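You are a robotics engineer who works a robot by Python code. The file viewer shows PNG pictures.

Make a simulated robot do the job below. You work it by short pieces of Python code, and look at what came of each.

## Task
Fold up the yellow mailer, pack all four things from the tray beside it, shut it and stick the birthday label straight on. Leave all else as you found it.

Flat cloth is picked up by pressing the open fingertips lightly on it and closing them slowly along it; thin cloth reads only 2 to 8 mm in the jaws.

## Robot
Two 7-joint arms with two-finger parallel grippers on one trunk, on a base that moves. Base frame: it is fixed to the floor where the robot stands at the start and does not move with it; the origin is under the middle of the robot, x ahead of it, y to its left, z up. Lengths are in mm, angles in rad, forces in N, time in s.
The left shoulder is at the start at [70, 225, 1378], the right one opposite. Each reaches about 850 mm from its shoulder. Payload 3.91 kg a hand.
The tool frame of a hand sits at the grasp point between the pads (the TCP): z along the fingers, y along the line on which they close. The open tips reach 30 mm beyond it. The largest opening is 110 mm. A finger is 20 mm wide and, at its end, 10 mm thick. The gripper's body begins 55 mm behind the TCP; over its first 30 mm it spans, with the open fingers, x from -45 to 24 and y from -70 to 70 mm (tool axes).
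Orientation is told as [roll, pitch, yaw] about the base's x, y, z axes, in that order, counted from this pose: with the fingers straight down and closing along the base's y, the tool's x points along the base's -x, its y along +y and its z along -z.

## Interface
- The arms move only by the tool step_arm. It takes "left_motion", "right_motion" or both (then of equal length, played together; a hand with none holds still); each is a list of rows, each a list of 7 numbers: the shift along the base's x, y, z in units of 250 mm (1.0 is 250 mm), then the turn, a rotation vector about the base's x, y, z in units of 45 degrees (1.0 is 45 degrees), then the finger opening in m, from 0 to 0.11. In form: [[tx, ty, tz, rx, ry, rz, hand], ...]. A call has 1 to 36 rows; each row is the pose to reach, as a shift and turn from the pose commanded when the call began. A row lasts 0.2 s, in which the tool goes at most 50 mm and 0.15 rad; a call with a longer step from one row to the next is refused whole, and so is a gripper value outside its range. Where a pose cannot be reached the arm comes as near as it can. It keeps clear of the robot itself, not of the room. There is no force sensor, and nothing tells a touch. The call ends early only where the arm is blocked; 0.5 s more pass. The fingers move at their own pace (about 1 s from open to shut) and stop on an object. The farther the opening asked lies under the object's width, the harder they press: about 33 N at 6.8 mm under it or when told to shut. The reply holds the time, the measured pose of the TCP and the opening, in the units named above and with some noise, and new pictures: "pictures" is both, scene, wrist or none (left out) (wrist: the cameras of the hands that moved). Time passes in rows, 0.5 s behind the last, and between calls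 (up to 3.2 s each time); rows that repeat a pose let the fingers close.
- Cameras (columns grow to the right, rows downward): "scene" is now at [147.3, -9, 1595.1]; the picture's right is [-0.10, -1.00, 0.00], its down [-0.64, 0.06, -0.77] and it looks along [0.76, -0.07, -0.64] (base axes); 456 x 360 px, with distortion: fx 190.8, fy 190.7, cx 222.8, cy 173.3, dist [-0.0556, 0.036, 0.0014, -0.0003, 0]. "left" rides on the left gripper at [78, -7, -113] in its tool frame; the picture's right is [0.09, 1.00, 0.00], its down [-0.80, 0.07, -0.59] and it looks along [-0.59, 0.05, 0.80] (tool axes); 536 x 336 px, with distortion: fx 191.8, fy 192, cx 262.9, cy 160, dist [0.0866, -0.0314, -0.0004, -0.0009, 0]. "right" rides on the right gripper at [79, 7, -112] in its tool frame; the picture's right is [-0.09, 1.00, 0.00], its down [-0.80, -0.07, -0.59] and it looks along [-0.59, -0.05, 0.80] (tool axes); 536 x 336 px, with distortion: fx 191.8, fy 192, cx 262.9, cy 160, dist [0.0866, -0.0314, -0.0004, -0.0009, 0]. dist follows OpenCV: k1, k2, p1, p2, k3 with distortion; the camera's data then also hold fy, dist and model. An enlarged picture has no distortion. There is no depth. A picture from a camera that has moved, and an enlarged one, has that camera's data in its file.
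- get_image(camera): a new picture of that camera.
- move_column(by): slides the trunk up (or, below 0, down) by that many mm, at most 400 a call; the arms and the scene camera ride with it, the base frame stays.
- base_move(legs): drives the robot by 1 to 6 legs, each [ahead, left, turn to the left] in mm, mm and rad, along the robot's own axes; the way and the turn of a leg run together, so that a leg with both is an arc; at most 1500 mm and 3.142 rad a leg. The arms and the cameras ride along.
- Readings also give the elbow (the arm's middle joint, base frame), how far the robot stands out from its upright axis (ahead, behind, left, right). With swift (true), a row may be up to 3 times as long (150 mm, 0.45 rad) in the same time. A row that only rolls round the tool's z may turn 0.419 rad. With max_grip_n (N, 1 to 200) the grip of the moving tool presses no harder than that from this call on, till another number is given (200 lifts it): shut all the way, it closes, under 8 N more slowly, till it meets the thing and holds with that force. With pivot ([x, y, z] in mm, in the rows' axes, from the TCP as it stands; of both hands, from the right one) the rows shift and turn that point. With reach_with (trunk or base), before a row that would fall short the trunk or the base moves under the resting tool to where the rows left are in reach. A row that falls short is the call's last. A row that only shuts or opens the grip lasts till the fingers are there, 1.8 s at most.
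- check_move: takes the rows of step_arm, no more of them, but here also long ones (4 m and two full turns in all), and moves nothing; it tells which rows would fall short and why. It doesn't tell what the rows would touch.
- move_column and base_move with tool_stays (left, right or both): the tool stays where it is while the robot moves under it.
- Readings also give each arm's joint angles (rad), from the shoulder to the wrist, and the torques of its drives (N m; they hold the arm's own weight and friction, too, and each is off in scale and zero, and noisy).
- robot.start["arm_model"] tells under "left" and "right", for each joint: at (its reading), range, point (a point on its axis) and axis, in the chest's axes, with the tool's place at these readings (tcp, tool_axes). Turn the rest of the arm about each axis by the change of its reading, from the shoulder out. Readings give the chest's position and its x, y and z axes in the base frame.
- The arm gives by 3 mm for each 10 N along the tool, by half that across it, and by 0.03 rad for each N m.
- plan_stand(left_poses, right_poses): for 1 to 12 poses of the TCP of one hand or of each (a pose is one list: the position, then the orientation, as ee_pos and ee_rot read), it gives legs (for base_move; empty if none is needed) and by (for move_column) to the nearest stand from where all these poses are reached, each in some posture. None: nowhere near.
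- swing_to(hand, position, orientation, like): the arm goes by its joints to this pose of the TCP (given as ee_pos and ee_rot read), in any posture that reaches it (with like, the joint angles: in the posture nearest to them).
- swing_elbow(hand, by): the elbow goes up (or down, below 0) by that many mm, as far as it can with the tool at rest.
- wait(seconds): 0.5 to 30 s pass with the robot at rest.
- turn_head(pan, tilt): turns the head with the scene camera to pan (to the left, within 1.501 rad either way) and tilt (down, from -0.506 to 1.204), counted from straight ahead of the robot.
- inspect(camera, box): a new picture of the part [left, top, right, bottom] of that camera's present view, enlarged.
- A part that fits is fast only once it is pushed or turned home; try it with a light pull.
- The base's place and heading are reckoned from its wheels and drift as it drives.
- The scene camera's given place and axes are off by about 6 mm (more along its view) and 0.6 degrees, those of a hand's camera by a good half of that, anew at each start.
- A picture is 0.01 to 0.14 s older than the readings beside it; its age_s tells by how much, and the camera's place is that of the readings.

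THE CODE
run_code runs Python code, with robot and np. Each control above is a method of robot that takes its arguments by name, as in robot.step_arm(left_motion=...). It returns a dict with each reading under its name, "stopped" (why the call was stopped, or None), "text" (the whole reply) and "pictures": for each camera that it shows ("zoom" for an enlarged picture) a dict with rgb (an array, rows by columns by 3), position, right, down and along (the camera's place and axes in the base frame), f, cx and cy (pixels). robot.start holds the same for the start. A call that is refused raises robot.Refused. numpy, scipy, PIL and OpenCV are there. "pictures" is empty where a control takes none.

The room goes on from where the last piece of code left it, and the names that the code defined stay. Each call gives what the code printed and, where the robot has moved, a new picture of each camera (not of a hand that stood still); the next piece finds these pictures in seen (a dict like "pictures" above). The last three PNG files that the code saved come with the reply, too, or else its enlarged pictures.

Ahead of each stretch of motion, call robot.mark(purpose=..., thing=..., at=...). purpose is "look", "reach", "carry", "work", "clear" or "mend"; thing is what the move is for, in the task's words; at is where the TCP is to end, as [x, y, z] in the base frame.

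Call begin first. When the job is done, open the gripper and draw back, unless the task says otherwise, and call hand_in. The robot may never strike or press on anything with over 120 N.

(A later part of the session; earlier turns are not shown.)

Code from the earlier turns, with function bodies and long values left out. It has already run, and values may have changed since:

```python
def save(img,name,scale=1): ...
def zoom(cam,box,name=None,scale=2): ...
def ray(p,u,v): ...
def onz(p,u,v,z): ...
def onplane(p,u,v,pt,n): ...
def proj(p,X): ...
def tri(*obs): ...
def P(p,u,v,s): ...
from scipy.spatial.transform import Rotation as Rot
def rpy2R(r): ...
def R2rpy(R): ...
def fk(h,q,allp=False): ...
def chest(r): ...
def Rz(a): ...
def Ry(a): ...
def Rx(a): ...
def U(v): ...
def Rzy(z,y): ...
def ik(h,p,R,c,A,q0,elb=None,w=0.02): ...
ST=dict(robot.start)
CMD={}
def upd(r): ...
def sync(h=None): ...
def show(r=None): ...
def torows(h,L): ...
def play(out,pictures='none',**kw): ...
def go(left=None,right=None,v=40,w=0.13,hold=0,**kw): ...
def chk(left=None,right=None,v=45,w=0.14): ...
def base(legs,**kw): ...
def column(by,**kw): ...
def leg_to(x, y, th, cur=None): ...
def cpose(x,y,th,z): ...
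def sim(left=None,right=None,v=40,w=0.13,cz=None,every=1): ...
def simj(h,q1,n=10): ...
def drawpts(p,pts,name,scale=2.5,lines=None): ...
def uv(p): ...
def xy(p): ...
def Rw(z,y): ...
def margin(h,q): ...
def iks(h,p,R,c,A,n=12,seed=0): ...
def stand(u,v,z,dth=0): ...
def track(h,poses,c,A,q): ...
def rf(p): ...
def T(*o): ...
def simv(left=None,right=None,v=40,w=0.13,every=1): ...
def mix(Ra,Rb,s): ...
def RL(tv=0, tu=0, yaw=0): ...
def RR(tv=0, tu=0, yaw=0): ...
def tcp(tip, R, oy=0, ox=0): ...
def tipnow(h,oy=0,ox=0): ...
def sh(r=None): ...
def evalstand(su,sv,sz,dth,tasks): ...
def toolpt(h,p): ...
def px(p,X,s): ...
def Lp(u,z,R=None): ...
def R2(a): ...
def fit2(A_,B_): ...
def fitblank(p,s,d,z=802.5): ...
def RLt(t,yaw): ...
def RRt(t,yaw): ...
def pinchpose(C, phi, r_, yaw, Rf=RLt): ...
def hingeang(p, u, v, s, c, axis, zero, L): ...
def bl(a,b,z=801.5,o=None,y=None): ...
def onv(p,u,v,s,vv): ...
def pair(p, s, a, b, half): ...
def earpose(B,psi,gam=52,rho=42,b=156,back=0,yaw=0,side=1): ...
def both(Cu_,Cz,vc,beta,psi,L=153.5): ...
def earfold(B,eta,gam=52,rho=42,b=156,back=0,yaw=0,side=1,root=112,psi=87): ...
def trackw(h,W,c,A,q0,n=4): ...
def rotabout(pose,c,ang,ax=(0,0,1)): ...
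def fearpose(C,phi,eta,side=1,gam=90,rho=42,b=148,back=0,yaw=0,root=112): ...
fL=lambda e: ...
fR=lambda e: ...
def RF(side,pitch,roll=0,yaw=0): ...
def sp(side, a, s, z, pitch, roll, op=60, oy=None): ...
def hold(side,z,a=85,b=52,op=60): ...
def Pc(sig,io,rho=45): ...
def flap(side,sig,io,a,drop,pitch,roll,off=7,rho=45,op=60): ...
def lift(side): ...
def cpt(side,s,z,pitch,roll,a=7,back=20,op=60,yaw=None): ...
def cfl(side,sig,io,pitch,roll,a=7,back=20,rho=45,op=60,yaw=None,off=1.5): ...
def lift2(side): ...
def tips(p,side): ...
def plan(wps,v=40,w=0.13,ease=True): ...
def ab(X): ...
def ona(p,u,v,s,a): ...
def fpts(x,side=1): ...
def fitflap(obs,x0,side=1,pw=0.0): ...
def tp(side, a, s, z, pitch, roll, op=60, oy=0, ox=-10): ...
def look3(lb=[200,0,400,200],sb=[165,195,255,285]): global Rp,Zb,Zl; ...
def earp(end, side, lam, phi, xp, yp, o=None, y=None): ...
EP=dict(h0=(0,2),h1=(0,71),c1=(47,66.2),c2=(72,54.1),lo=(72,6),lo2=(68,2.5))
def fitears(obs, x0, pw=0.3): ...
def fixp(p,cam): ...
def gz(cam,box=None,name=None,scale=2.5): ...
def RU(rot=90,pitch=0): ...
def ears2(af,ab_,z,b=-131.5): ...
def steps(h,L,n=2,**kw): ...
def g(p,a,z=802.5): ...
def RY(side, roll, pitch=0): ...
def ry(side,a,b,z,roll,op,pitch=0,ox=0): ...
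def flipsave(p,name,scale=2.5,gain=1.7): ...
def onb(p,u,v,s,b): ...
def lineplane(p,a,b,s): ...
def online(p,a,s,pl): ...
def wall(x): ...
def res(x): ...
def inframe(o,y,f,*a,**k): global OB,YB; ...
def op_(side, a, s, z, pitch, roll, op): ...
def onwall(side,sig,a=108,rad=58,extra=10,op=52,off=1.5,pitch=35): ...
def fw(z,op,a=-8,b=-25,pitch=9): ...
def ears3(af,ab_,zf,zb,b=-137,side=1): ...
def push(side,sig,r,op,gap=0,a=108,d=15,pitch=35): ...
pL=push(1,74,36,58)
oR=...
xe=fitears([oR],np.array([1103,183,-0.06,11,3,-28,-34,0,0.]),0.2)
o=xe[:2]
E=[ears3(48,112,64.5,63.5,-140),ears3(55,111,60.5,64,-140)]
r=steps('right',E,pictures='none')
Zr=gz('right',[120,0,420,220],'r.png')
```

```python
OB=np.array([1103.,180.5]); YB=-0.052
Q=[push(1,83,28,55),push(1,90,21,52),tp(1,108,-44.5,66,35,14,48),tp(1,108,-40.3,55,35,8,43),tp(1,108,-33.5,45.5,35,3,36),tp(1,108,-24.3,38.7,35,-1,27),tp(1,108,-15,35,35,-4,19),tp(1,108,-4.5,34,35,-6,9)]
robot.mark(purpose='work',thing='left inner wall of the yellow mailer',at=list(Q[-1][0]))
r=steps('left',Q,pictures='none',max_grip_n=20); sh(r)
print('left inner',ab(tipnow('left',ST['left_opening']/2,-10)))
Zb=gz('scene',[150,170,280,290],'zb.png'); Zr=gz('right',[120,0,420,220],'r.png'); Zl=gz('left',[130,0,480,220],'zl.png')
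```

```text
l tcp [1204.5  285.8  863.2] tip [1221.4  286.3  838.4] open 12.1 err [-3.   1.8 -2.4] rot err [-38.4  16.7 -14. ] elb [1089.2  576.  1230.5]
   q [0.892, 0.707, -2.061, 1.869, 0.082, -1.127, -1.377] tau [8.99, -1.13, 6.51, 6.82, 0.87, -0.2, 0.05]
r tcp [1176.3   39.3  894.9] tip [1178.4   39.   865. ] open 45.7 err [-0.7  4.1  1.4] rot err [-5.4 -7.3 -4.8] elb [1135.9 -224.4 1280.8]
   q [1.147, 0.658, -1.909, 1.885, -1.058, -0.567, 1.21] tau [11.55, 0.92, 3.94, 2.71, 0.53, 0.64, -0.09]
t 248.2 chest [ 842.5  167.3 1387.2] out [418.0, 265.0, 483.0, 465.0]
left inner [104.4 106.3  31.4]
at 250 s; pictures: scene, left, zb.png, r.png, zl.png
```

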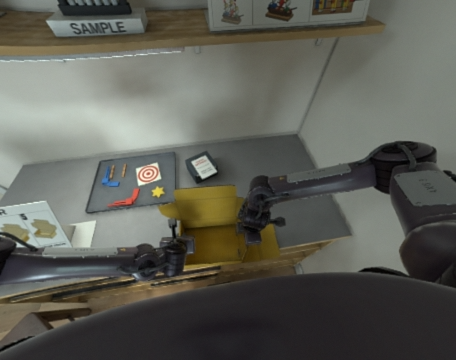

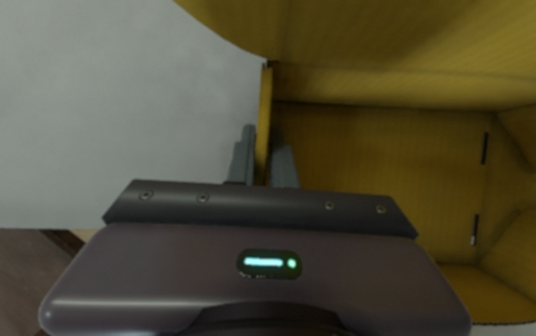

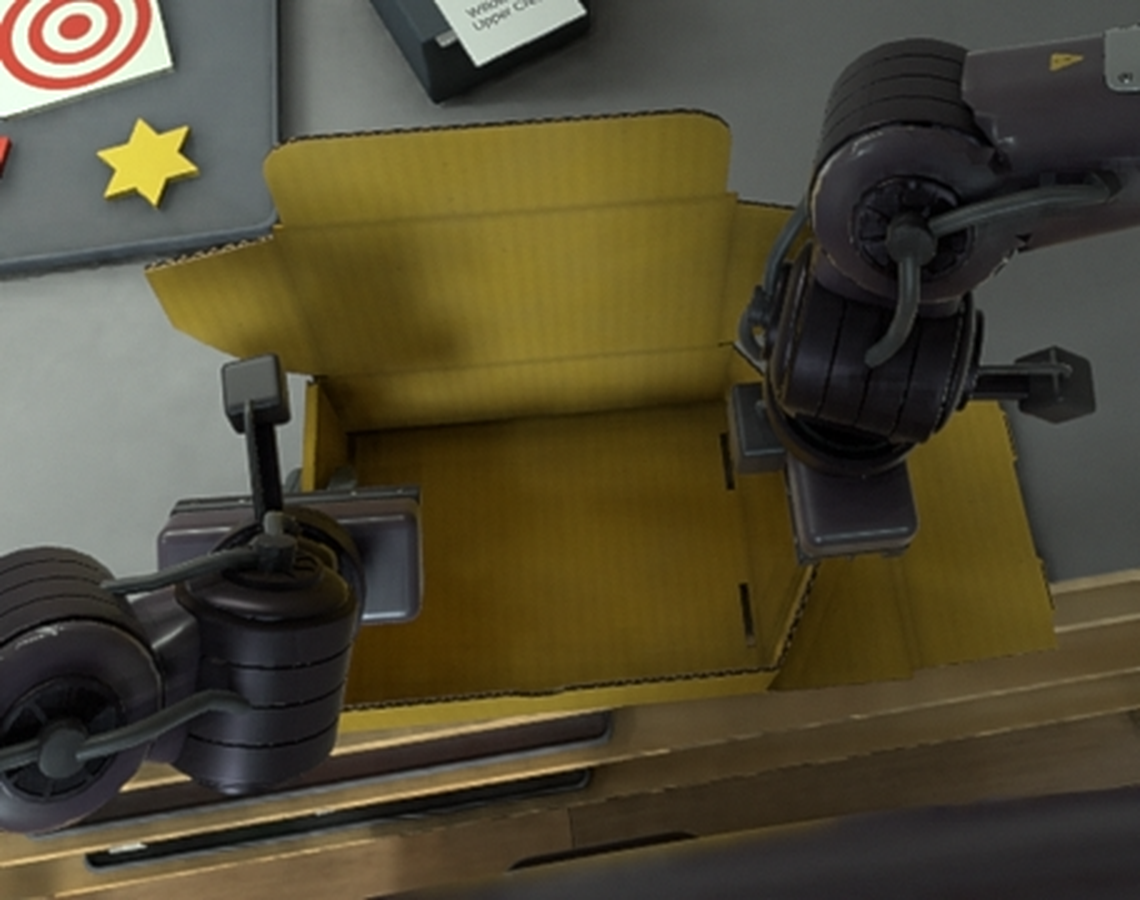

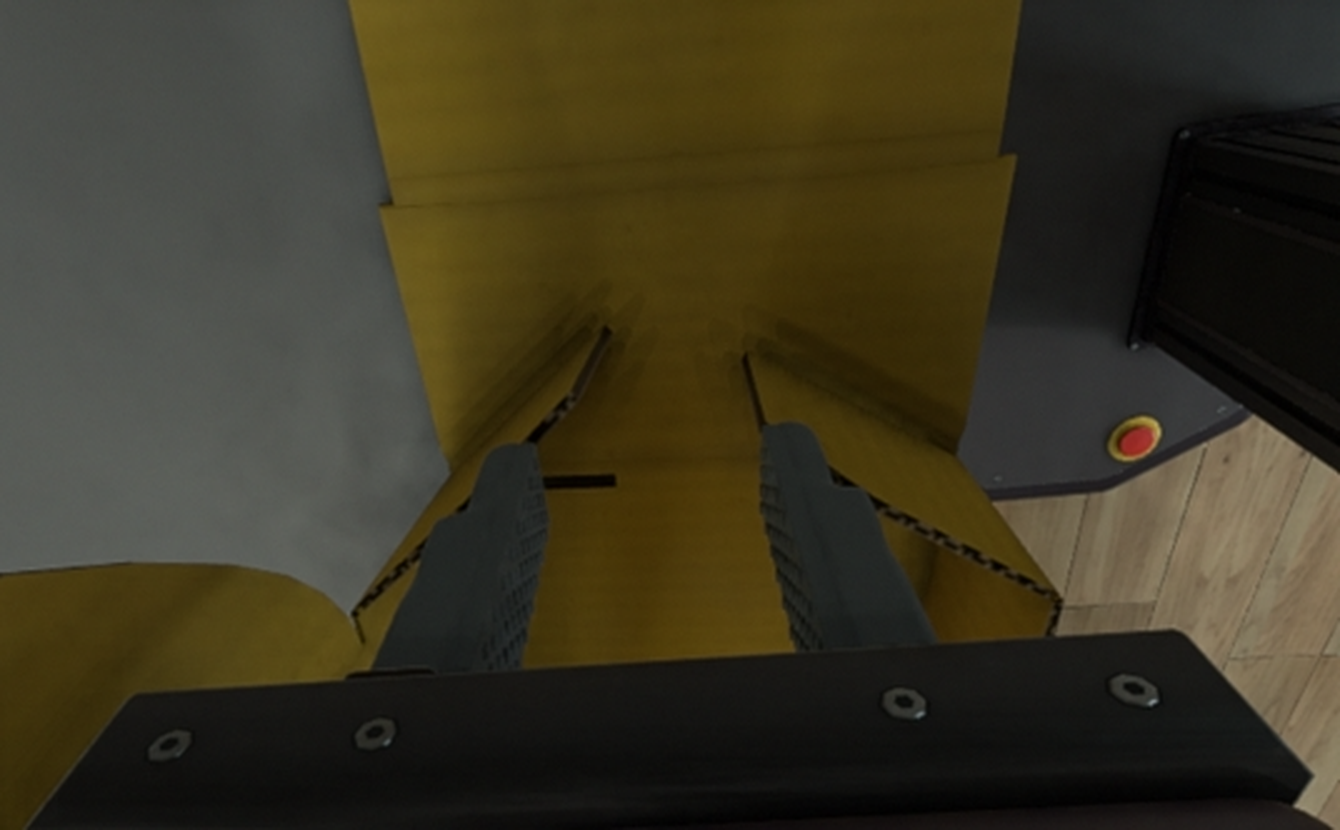

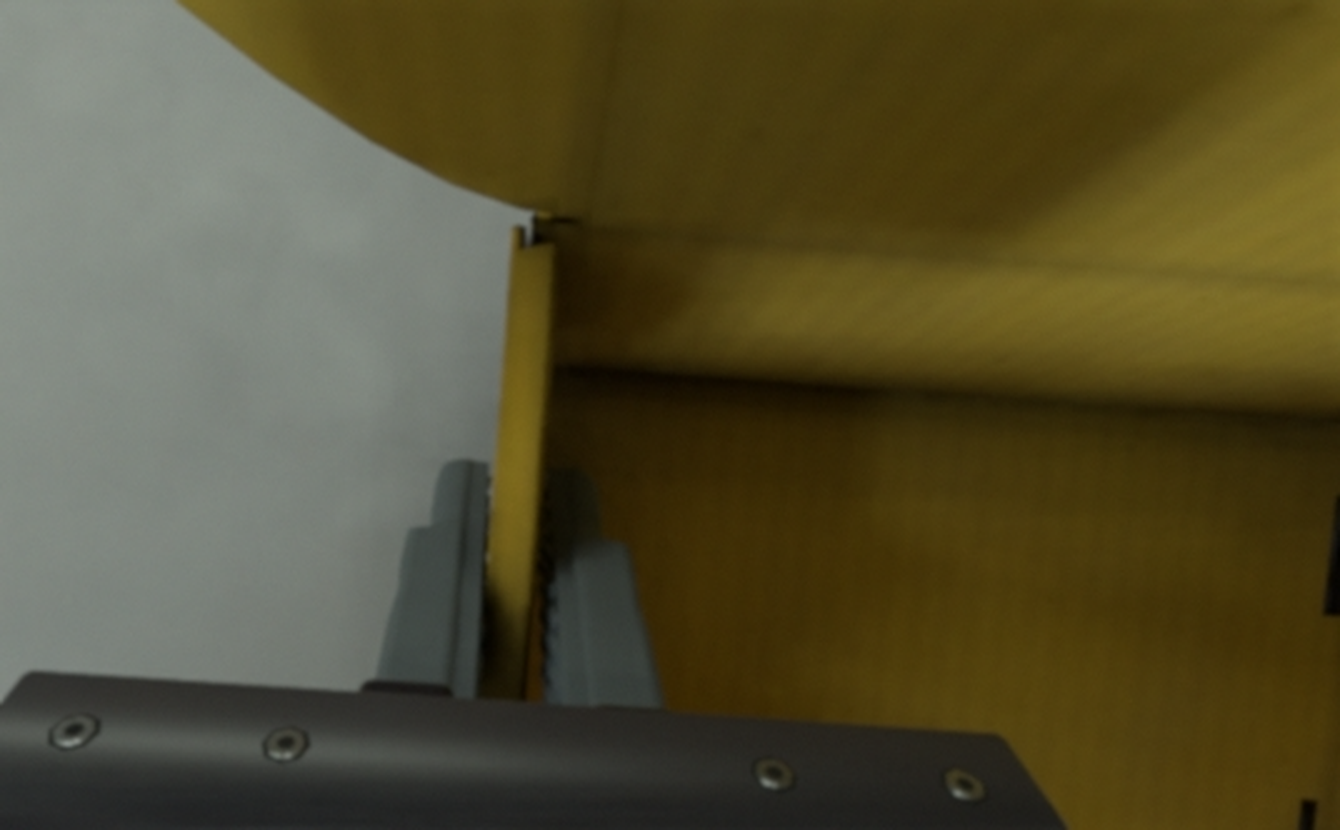

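```python
print('foot b',(R2(-YB)@(g(Zb,(352,435))-g(Zb,(724,434)))[:2])+[135,-108])
robot.mark(purpose='work',thing='top of the left wall of the yellow mailer (press the tabs home)',at=list(tp(1,108,1.5,19,35,-6,0)[0]))
def st(h='left'):
    s=1 if h=='left' else -1
    print('tip',ab(tipnow(h,s*ST[h+'_opening']/2,-10)),'open',ST[h+'_opening'],'err',uv(np.array(ST[h+'_ee_pos'])-CMD[h][0]),'rot',uv(Rot.from_matrix(rpy2R(ST[h+'_ee_rot'])@CMD[h][1].T).as_rotvec())*1000,'tau',ST[h+'_joint torques'])
for z in (18,6,-6):
    r=steps('left',[tp(1,109,0.5,z,35,-6,0)],n=2,pictures='none',max_grip_n=14); st()
    if r['stopped']: break
Zb=gz('scene',[150,170,280,290],'zb.png'); Zl=gz('left',[200,20,350,200],'zl.png')
```

```text
foot b [153.4 101.5]
tip [107.4 108.5  21.4] open 11.3 err [-1.   3.   4.1] rot [-39.9  18.7  -8.1] tau [3.3, -2.23, 3.2, 4.46, -0.34, 1.64, 0.08]
tip [105.1 108.1  16.1] open 12.1 err [-2.4  3.1 11. ] rot [-40.6  45.8  -2.8] tau [0.41, -2.19, 0.35, 1.45, -0.95, 2.36, -0.07]
STOPPED: stopped in row 2 (left hand): the arm was blocked; the commanded pose is now the measured one
tip [106.2 108.2  15.6] open 10.1 err [0. 0. 0.] rot [0. 0. 0.] tau [8.36, 0.16, 6.38, 5.39, 0.66, -0.21, 0.04]
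at 252 s; pictures: scene, right, left, zb.png, zl.png
```

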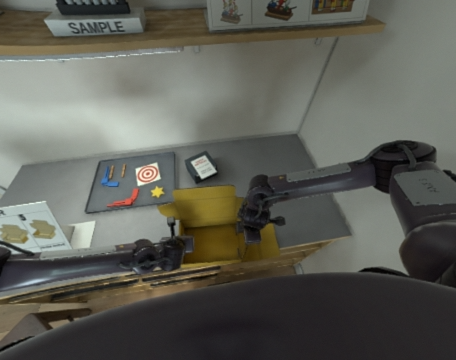

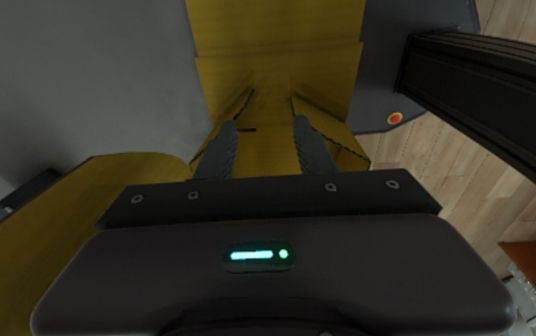

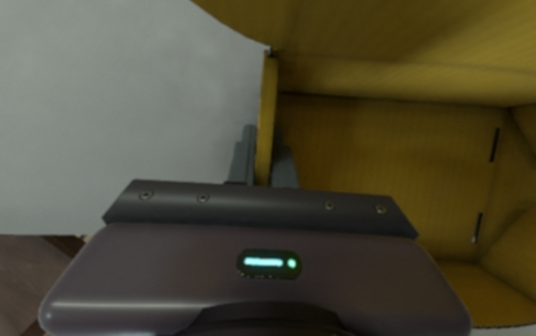

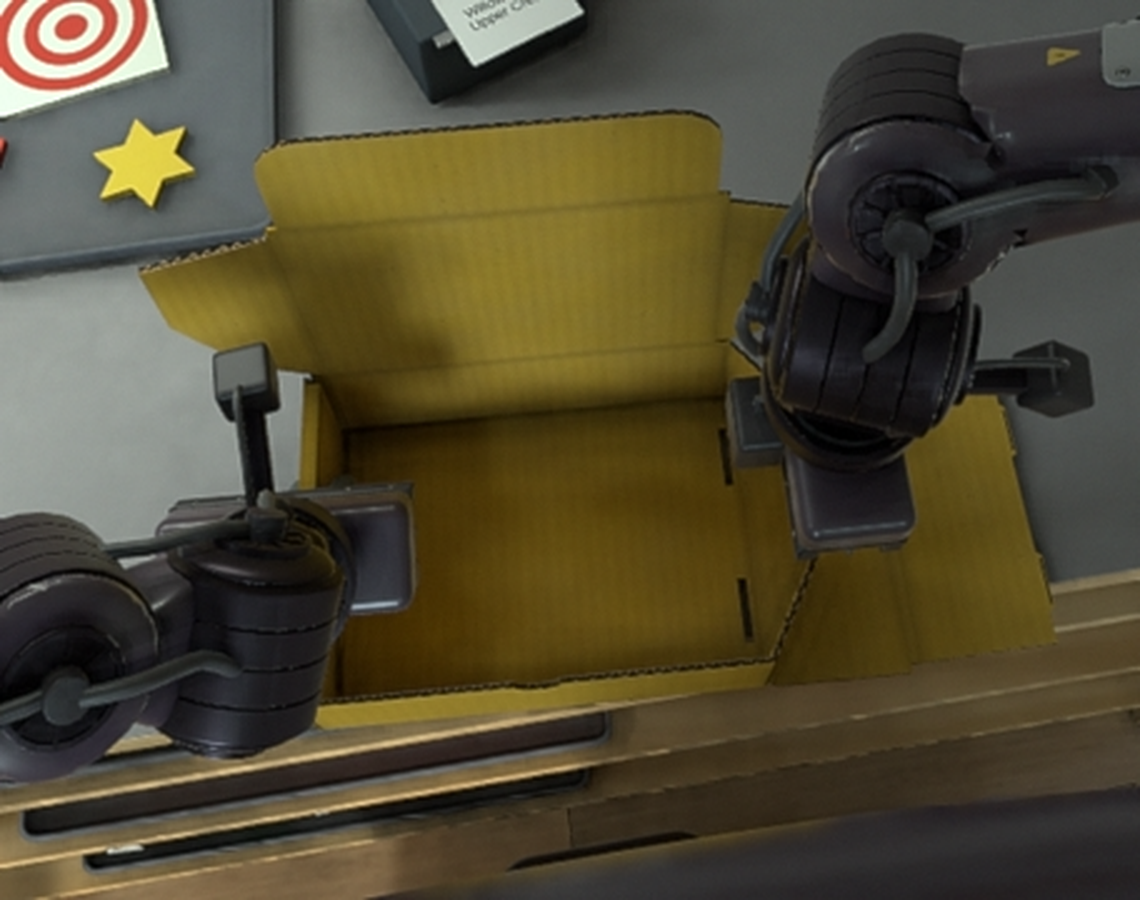

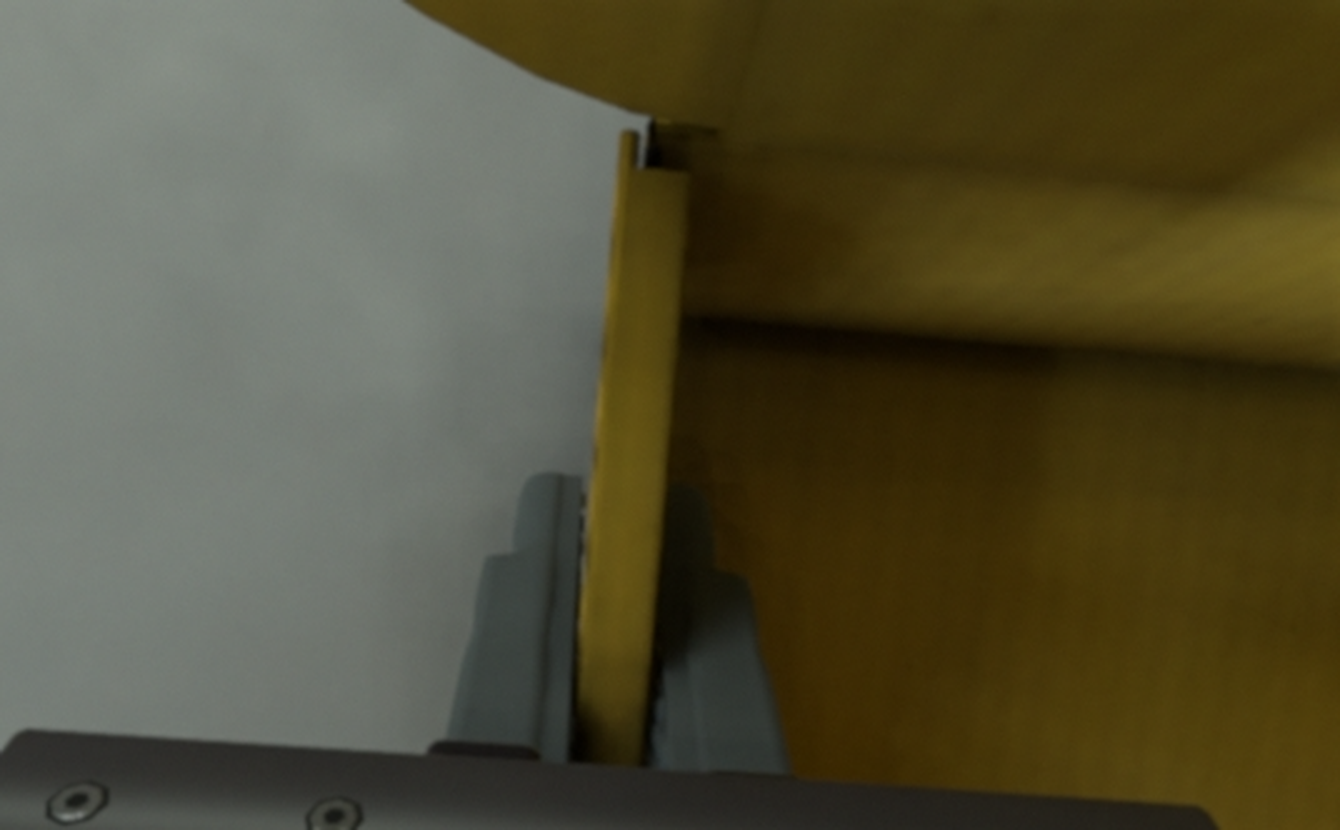

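```python
print(CMD['left'][0],ST['left_ee_pos'])
r=steps('left',[tp(1,106,-13,22,35,0,24)],n=4,pictures='none'); st()
Zb=gz('scene',[150,170,280,290],'zb.png'); Zl=gz('left',[200,20,350,200],'zl.png')
```

```text
[1230.2  171.5  847.7] [1230.2, 171.5, 847.7]
tip [107.4  99.7  22. ] open 24.1 err [ 1.   0.3 -0. ] rot [  9.3 -10.6   7.3] tau [6.52, 0.35, 4.23, 5.45, 0.37, -0.13, 0.09]
at 253 s; pictures: scene, left, zb.png, zl.png
```

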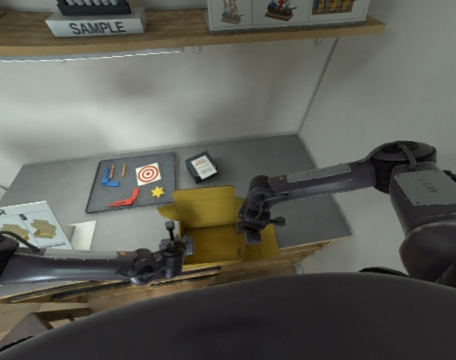

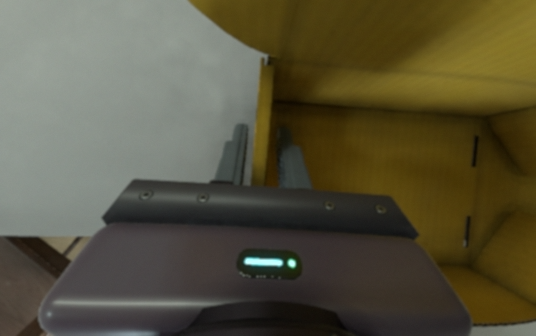

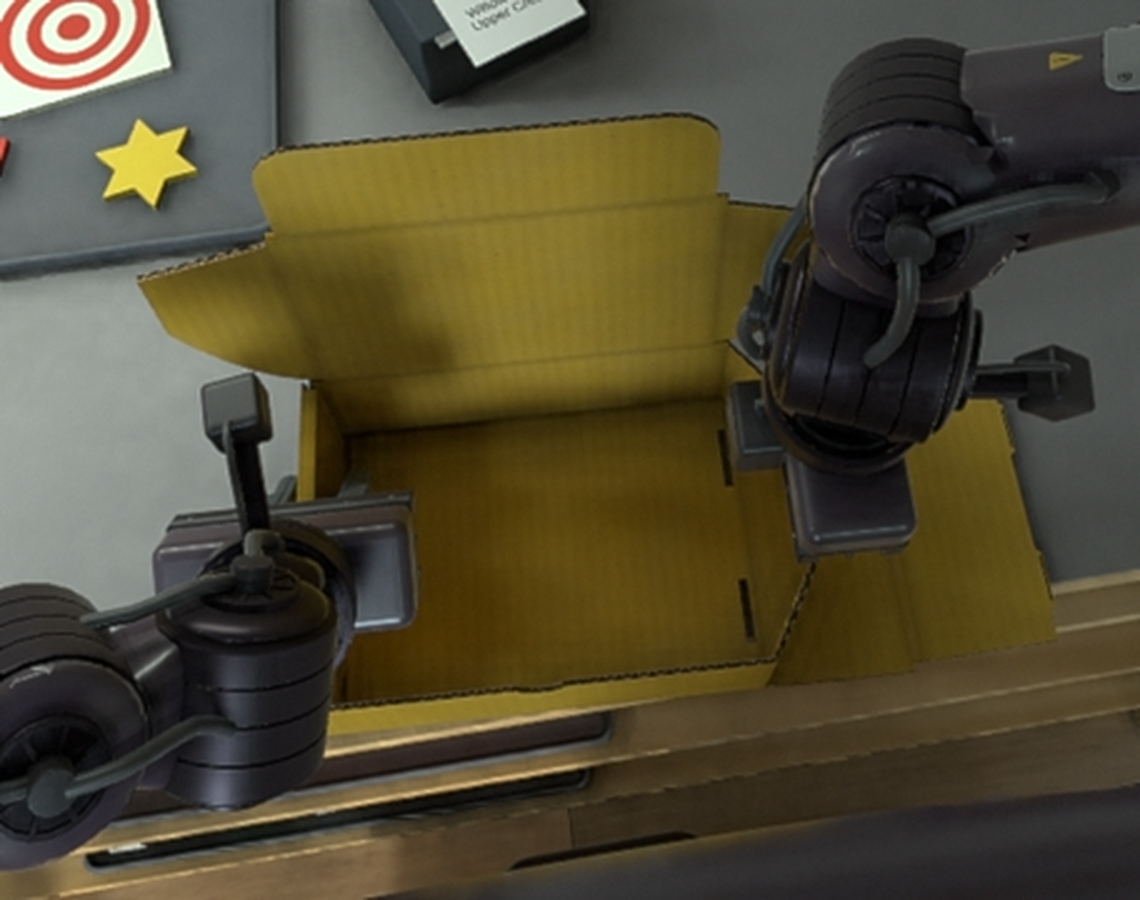

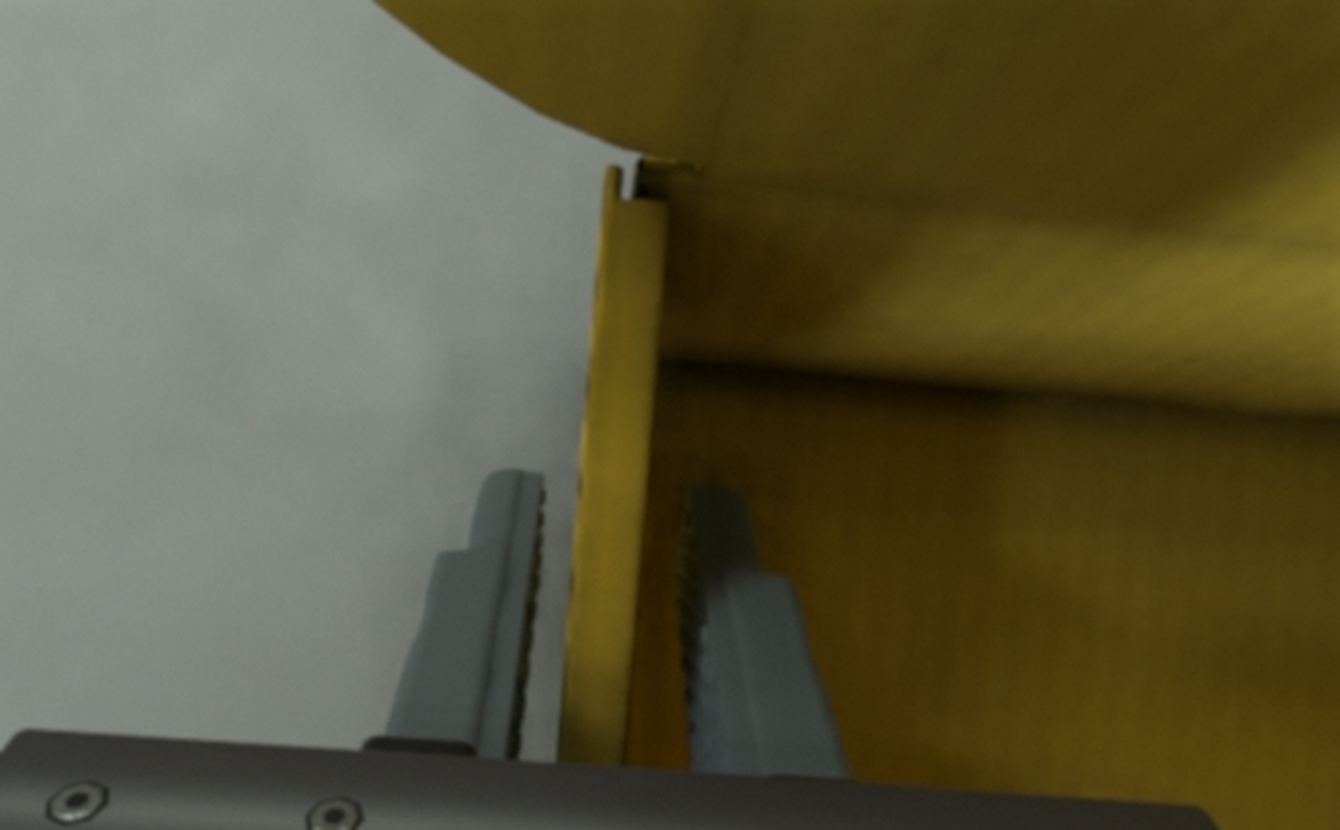

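```python
c=CMD['left']; OB=np.array([1103.,183.]); YB=-0.055
robot.mark(purpose='work',thing='left wall of the yellow mailer (hold the box)',at=list(c[0]))
r=steps('left',[(c[0]+xy([0,0.7,0]),c[1],0.0)],n=1,pictures='none',max_grip_n=25); st()
D0=[ry(1,80,-142,80,0,48),ry(1,78,-168,76,0,50),ry(1,78,-168,44,0,50)]
D1=[ry(1,78,-105,44,0,50),ry(1,78,-85,44,0,62),ry(1,78,-76.5,44,0,83),ry(1,78,-72,44,0,100)]
robot.mark(purpose='work',thing='right ears of the yellow mailer',at=list(D1[-1][0]))
r=go(right=D0+D1[:1],v=25,pictures='none')
r=steps('right',D1[1:],n=2,pictures='none'); sh(r)
Zb=gz('scene',[150,170,280,290],'zb.png'); Zr=gz('right',[120,0,420,220],'r.png'); Zl=gz('left',[300,40,536,300],'zl.png')
```

```text
tip [105.3 106.5  21.8] open 9.2 err [-0.7  1.3 -0.2] rot [  7.6 -10.5   6.2] tau [6.46, -0.76, 4.0, 6.16, 0.63, 0.25, 0.11]
l tcp [1206.5  285.6  853.8] tip [1224.   285.   829.4] open 9.2 err [ 0.9 -1.4  0.5] rot err [  8.4 -10.6   4.8] elb [1089.4  572.3 1228.9]
   q [0.908, 0.693, -2.138, 1.838, 0.215, -1.07, -1.384] tau [6.58, 0.96, 5.13, 5.23, 0.29, 0.15, 0.06]
r tcp [1177.8  111.4  876.9] tip [1178.2  111.2  846.9] open 99.7 err [0.9 4.6 1.9] rot err [ -7.6 -10.6  -6.8] elb [1159.  -155.6 1251. ]
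   q [1.08, 0.407, -1.852, 1.681, -1.134, -0.513, 1.299] tau [15.04, -0.2, 6.06, 3.71, 0.52, 0.24, -0.1]
t 259.7 chest [ 843.7  167.5 1389.1] out [431.0, 265.0, 482.0, 395.0]
at 260 s; pictures: scene, right, left, zb.png, r.png, zl.png
```

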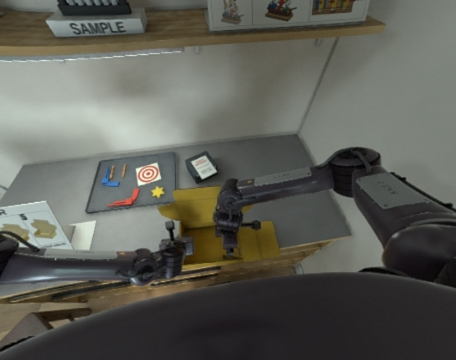

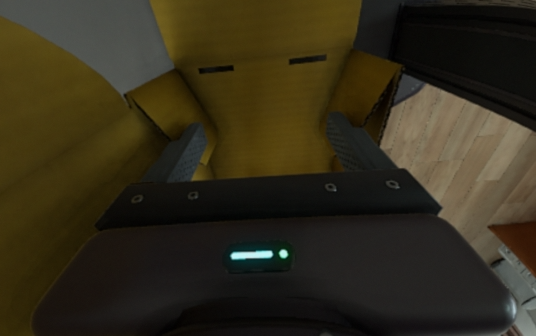

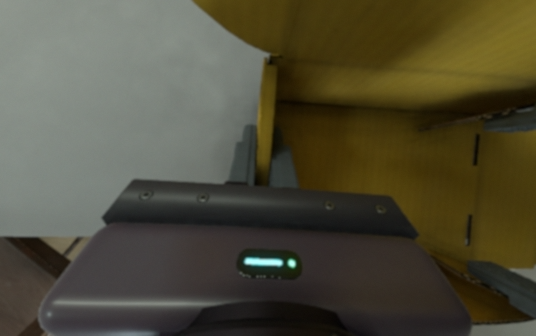

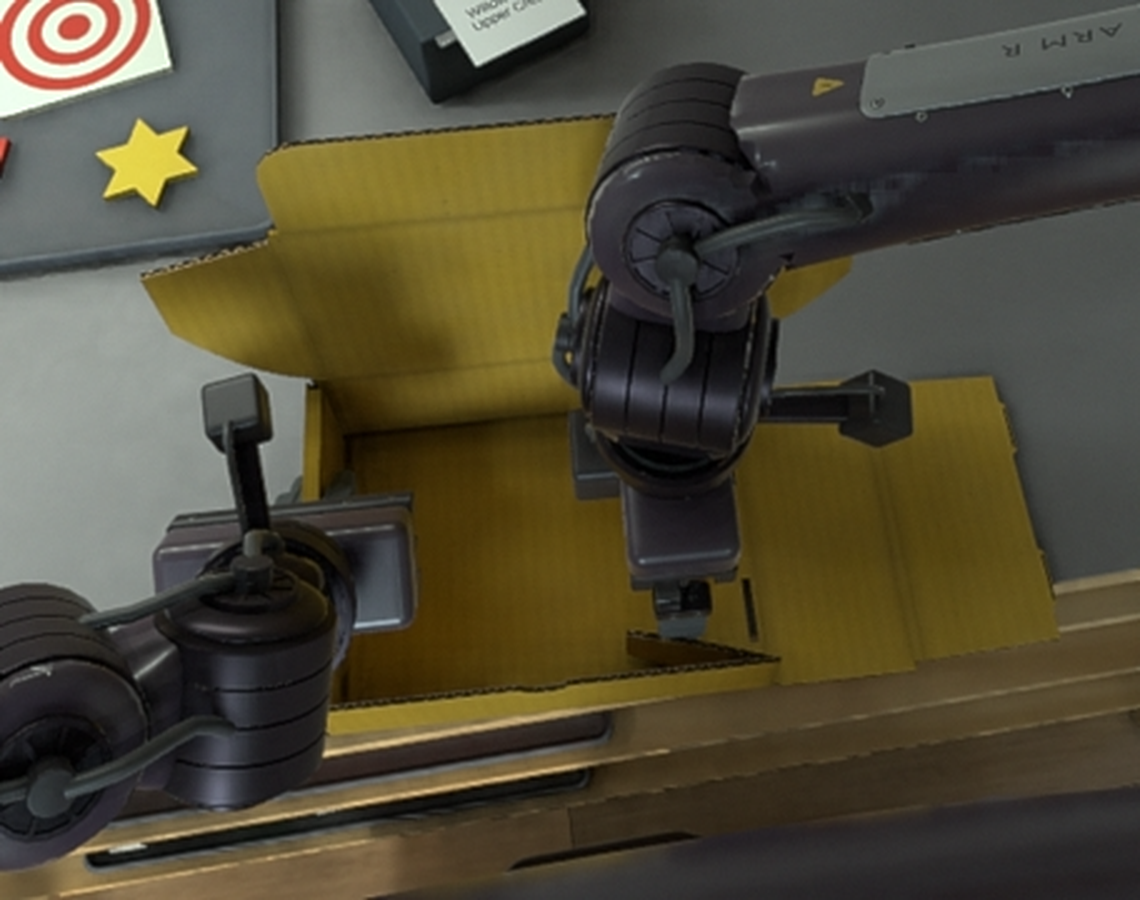

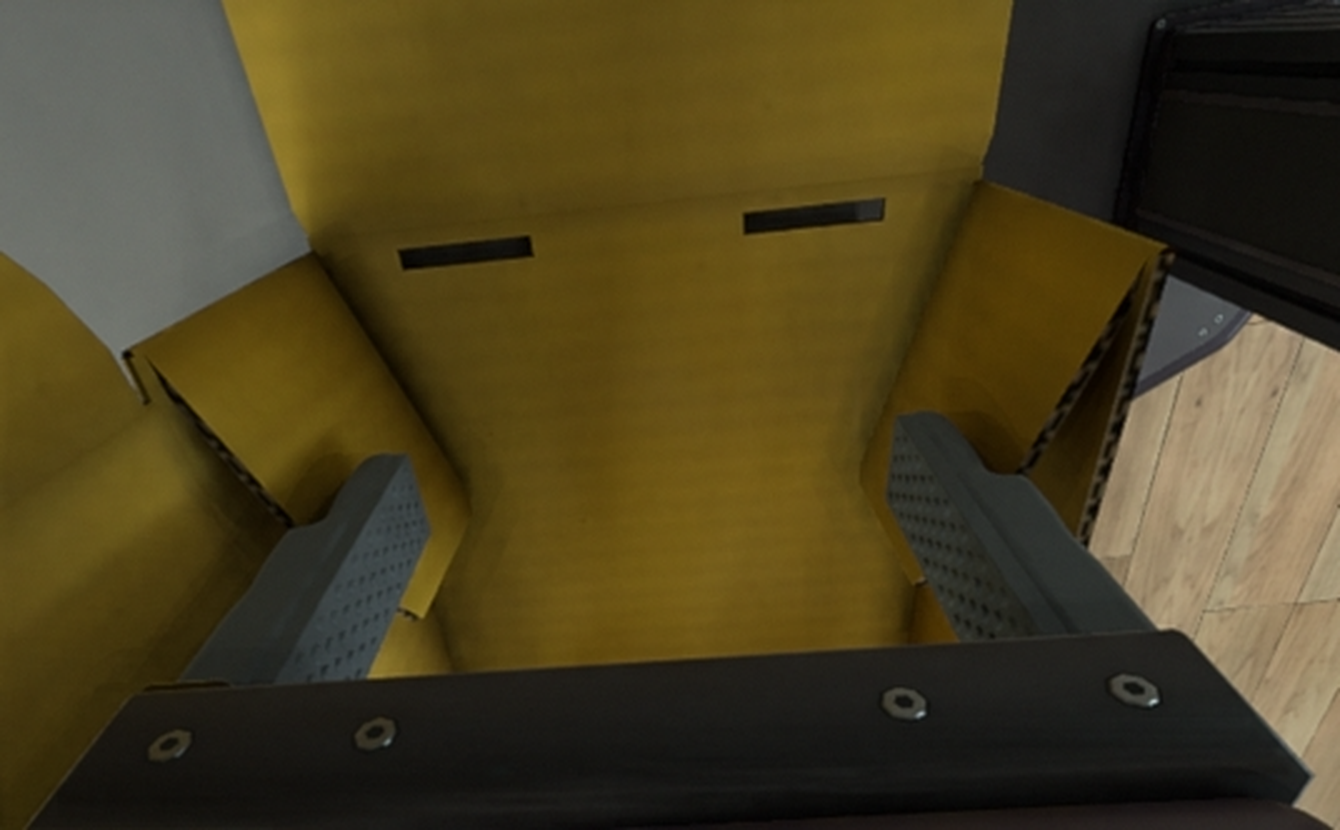

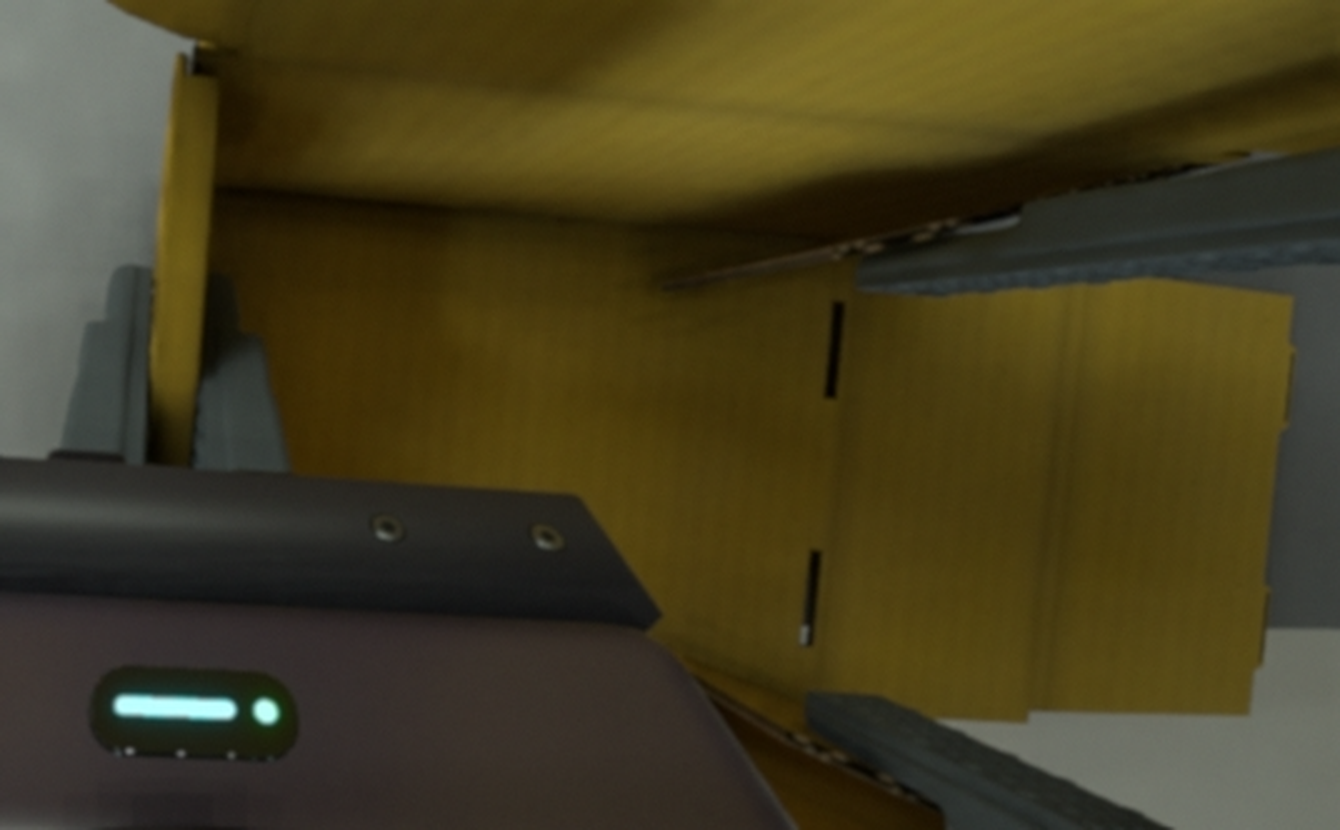

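```python
fitblank(Zr,2.5,dict(slotBRf=(400,260),slotBRn=(531,246),slotFRf=(744,223),slotFRn=(885,208)))
fitblank(Zl,2.5,dict(slotBRf=(838,302),slotBRn=(831,397),slotFRf=(815,551),slotFRn=(805,645),inFR=(1249,714),inBR=(1293,295)))
fitblank(Zb,2.5,dict(slotFRf=(746,579),slotFRn=(754,640),inFR=(1057,637),inBR=(993,377)))
print('edge',uv(onz(*P(Zl,1300,628,2.5),800)),uv(onz(*P(Zb,1100,572,2.5),800)))
OB=np.array([1103.,181.]); YB=-0.05
def arc(side,deg,R,roll,a=7,back=20,pitch=35,yaw=None,op=60):
    t=np.radians(deg); return cpt(side,R*np.cos(t)+1.5*np.sin(t),R*np.sin(t)-1.5*np.cos(t),pitch,roll,a,back,op,yaw)
y0=-0.06
W0=[ry(1,78,-100,50,0,60),ry(1,70,-135,84,0,60),cpt(-1,122,30,28,0,a=-22,yaw=0.25),cpt(-1,126,-5,35,0,a=-8,yaw=y0),cpt(-1,126,-5,35,0,yaw=y0)]
W1=[arc(-1,16,126,0,yaw=y0),arc(-1,35,126,8,yaw=y0),arc(-1,53,126,20),arc(-1,68,127,30,a=10,back=14),tp(-1,40,28,125,35,28,58,10),tp(-1,80,8,129,35,26,58,10),tp(-1,108,-9,131,35,25,58,10)]
W2=[tp(-1,108,-22,128,35,25,58,10),tp(-1,108,-36,120,35,24,58,10),tp(-1,108,-48,106,35,23,58,10),tp(-1,108,-43.5,94,35,22,58),tp(-1,108,-46.5,79,35,20,53)]
W3=[tp(-1,108,-44.8,64.5,35,14,48),tp(-1,108,-40.3,54,35,8,43),tp(-1,108,-33.5,44.5,35,3,36),tp(-1,108,-24.3,38,35,-1,27),tp(-1,108,-15,34.5,35,-4,19),tp(-1,108,-4.5,33.5,35,-6,9)]
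for p in W0[2:]+W1: print(tips(p,-1))
simv(right=W0+W1+W2+W3,every=3)
```

```text
origin [1102.6  183.5] yaw -0.054 res [0.7 0.1 0.4 1.1]
origin [1104.2  189.1] yaw -0.051 res [1.9 1.9 1.2 0.6 3.1 1.9]
origin [1103.4  176.9] yaw -0.043 res [0.6 1.  0.7 1.9]
edge [1128.4  -95.8  800. ] [1129.2 -122.2  800. ]
[[1078.0, -49.0, 813.0], [1061.0, -54.0, 804.0], [1098.0, -127.0, 813.0], [1081.0, -131.0, 804.0]]
[[1095.0, -57.0, 780.0], [1078.0, -56.0, 768.0], [1090.0, -137.0, 780.0], [1073.0, -136.0, 768.0]]
[[1110.0, -58.0, 780.0], [1093.0, -57.0, 768.0], [1105.0, -138.0, 780.0], [1088.0, -137.0, 768.0]]
[[1110.0, -53.0, 818.0], [1093.0, -52.0, 806.0], [1105.0, -133.0, 818.0], [1089.0, -132.0, 806.0]]
[[1111.0, -34.0, 856.0], [1095.0, -31.0, 844.0], [1106.0, -113.0, 845.0], [1090.0, -110.0, 833.0]]
[[1112.0, -3.0, 885.0], [1096.0, 2.0, 875.0], [1109.0, -78.0, 858.0], [1092.0, -73.0, 847.0]]
[[1113.0, 25.0, 908.0], [1097.0, 32.0, 898.0], [1110.0, -44.0, 868.0], [1094.0, -38.0, 858.0]]
[[1152.0, 33.0, 936.0], [1136.0, 39.0, 926.0], [1149.0, -36.0, 900.0], [1133.0, -30.0, 889.0]]
[[1193.0, 51.0, 940.0], [1177.0, 57.0, 930.0], [1190.0, -19.0, 906.0], [1173.0, -13.0, 896.0]]
[[1222.0, 67.0, 942.0], [1206.0, 73.0, 932.0], [1218.0, -4.0, 909.0], [1202.0, 2.0, 899.0]]
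r 0 [1175.9   77.2  881. ] [1.1, 0.52, -1.86, 1.73, -1.1, -0.48, 1.22] 0.0 0.000 elb [1147.7 -186.6 1261.6] w [1175.9   77.2 1071. ]
r 3 [1159.5   33.6  909.7] [1.16, 0.68, -1.9, 1.93, -1.12, -0.53, 1.13] 0.0 0.000 elb [1132.9 -227.9 1285.8] w [1153.7   37.8 1099.5]
r 6 [1139.5    6.3  893.7] [1.18, 0.72, -2.05, 2.0, -0.99, -0.71, 0.75] 0.0 0.000 elb [1125.1 -240.4 1290.5] w [1113.9   18.4 1081.6]
r 9 [1119.5  -21.   877.7] [1.24, 0.77, -2.31, 2.06, -0.67, -0.87, 0.26] 0.0 0.000 elb [1119.7 -253.1 1304.1] w [1072.9   -8.7 1061.5]
r 12 [1099.5  -48.3  861.8] [1.22, 0.88, -2.54, 2.08, -0.06, -0.96, -0.58] 0.0 0.000 elb [1091.5 -280.2 1305.7] w [1033.7  -43.6 1039.9]
r 15 [1079.5  -75.5  845.8] [1.0, 1.04, -2.54, 2.02, 0.48, -0.81, -1.47] 0.0 0.000 elb [1036.9 -309.3 1288.9] w [ 999.2  -85.2 1017.7]
r 18 [1066.4  -94.3  822.9] [0.81, 1.02, -2.51, 1.89, 0.75, -0.71, -1.77] 0.0 0.000 elb [1020.3 -306.1 1264. ] w [ 971.4 -107.5  986.9]
r 21 [1081.8  -96.1  798.5] [0.68, 0.9, -2.41, 1.75, 0.87, -0.83, -1.64] 0.0 0.000 elb [1022.1 -283.2 1227.5] w [973.1 -89.5 954.1]
r 24 [1082.9  -74.2  868.9] [0.79, 1.07, -2.46, 2.02, 0.92, -0.73, -1.74] 0.0 0.000 elb [1009.3 -313.9 1270.6] w [ 972.9  -89.2 1023.1]
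r 27 [1085.2  -31.7  897. ] [0.83, 1.13, -2.48, 2.09, 0.87, -0.48, -1.58] 0.0 0.000 elb [1002.8 -322.3 1284.5] w [ 973.1  -91.9 1038.1]
r 30 [1124.5   -9.   934.5] [0.97, 1.19, -2.43, 2.19, 0.7, -0.51, -1.51] 0.0 0.000 elb [1003.8 -330.  1307.7] w [1012.1  -76.4 1071.9]
r 33 [1194.3   25.1  943. ] [1.09, 1.07, -2.28, 2.15, 0.4, -0.69, -1.27] 0.0 0.000 elb [1045.1 -311.1 1305.6] w [1082.2  -35.1 1084.1]
r 36 [1196.3   64.4  919.7] [1.03, 0.88, -2.24, 2.05, 0.41, -0.81, -1.24] 0.0 0.000 elb [1077.7 -276.9 1274.1] w [1084.4    9.2 1063. ]
r 39 [1197.    78.4  889.1] [0.96, 0.74, -2.17, 1.95, 0.29, -0.98, -1.21] 0.0 0.000 elb [1094.9 -245.3 1247.6] w [1086.3   46.3 1040.2]
r 42 [1196.8   75.5  869.5] [0.84, 0.64, -2.01, 1.86, 0.06, -1.22, -1.24] 0.0 0.000 elb [1091.7 -221.3 1217. ] w [1088.2   83.8 1025.2]
r 44 [1196.4   67.4  865.1] [0.81, 0.63, -1.96, 1.83, 0.0, -1.29, -1.27] 0.0 0.000 elb [1087.7 -217.5 1209.4] w [1088.4   89.2 1019.9]
at 260 s; pictures: none, as the robot has not moved
```

```python
Zt=gz('scene',[80,140,190,227],'zb.png')
Zt2=gz('scene',[95,155,135,195],'zl.png')
Zt3=gz('scene',[100,175,170,215],'r.png')
```

```text
at 260 s; pictures: zb.png, zl.png, r.png
```

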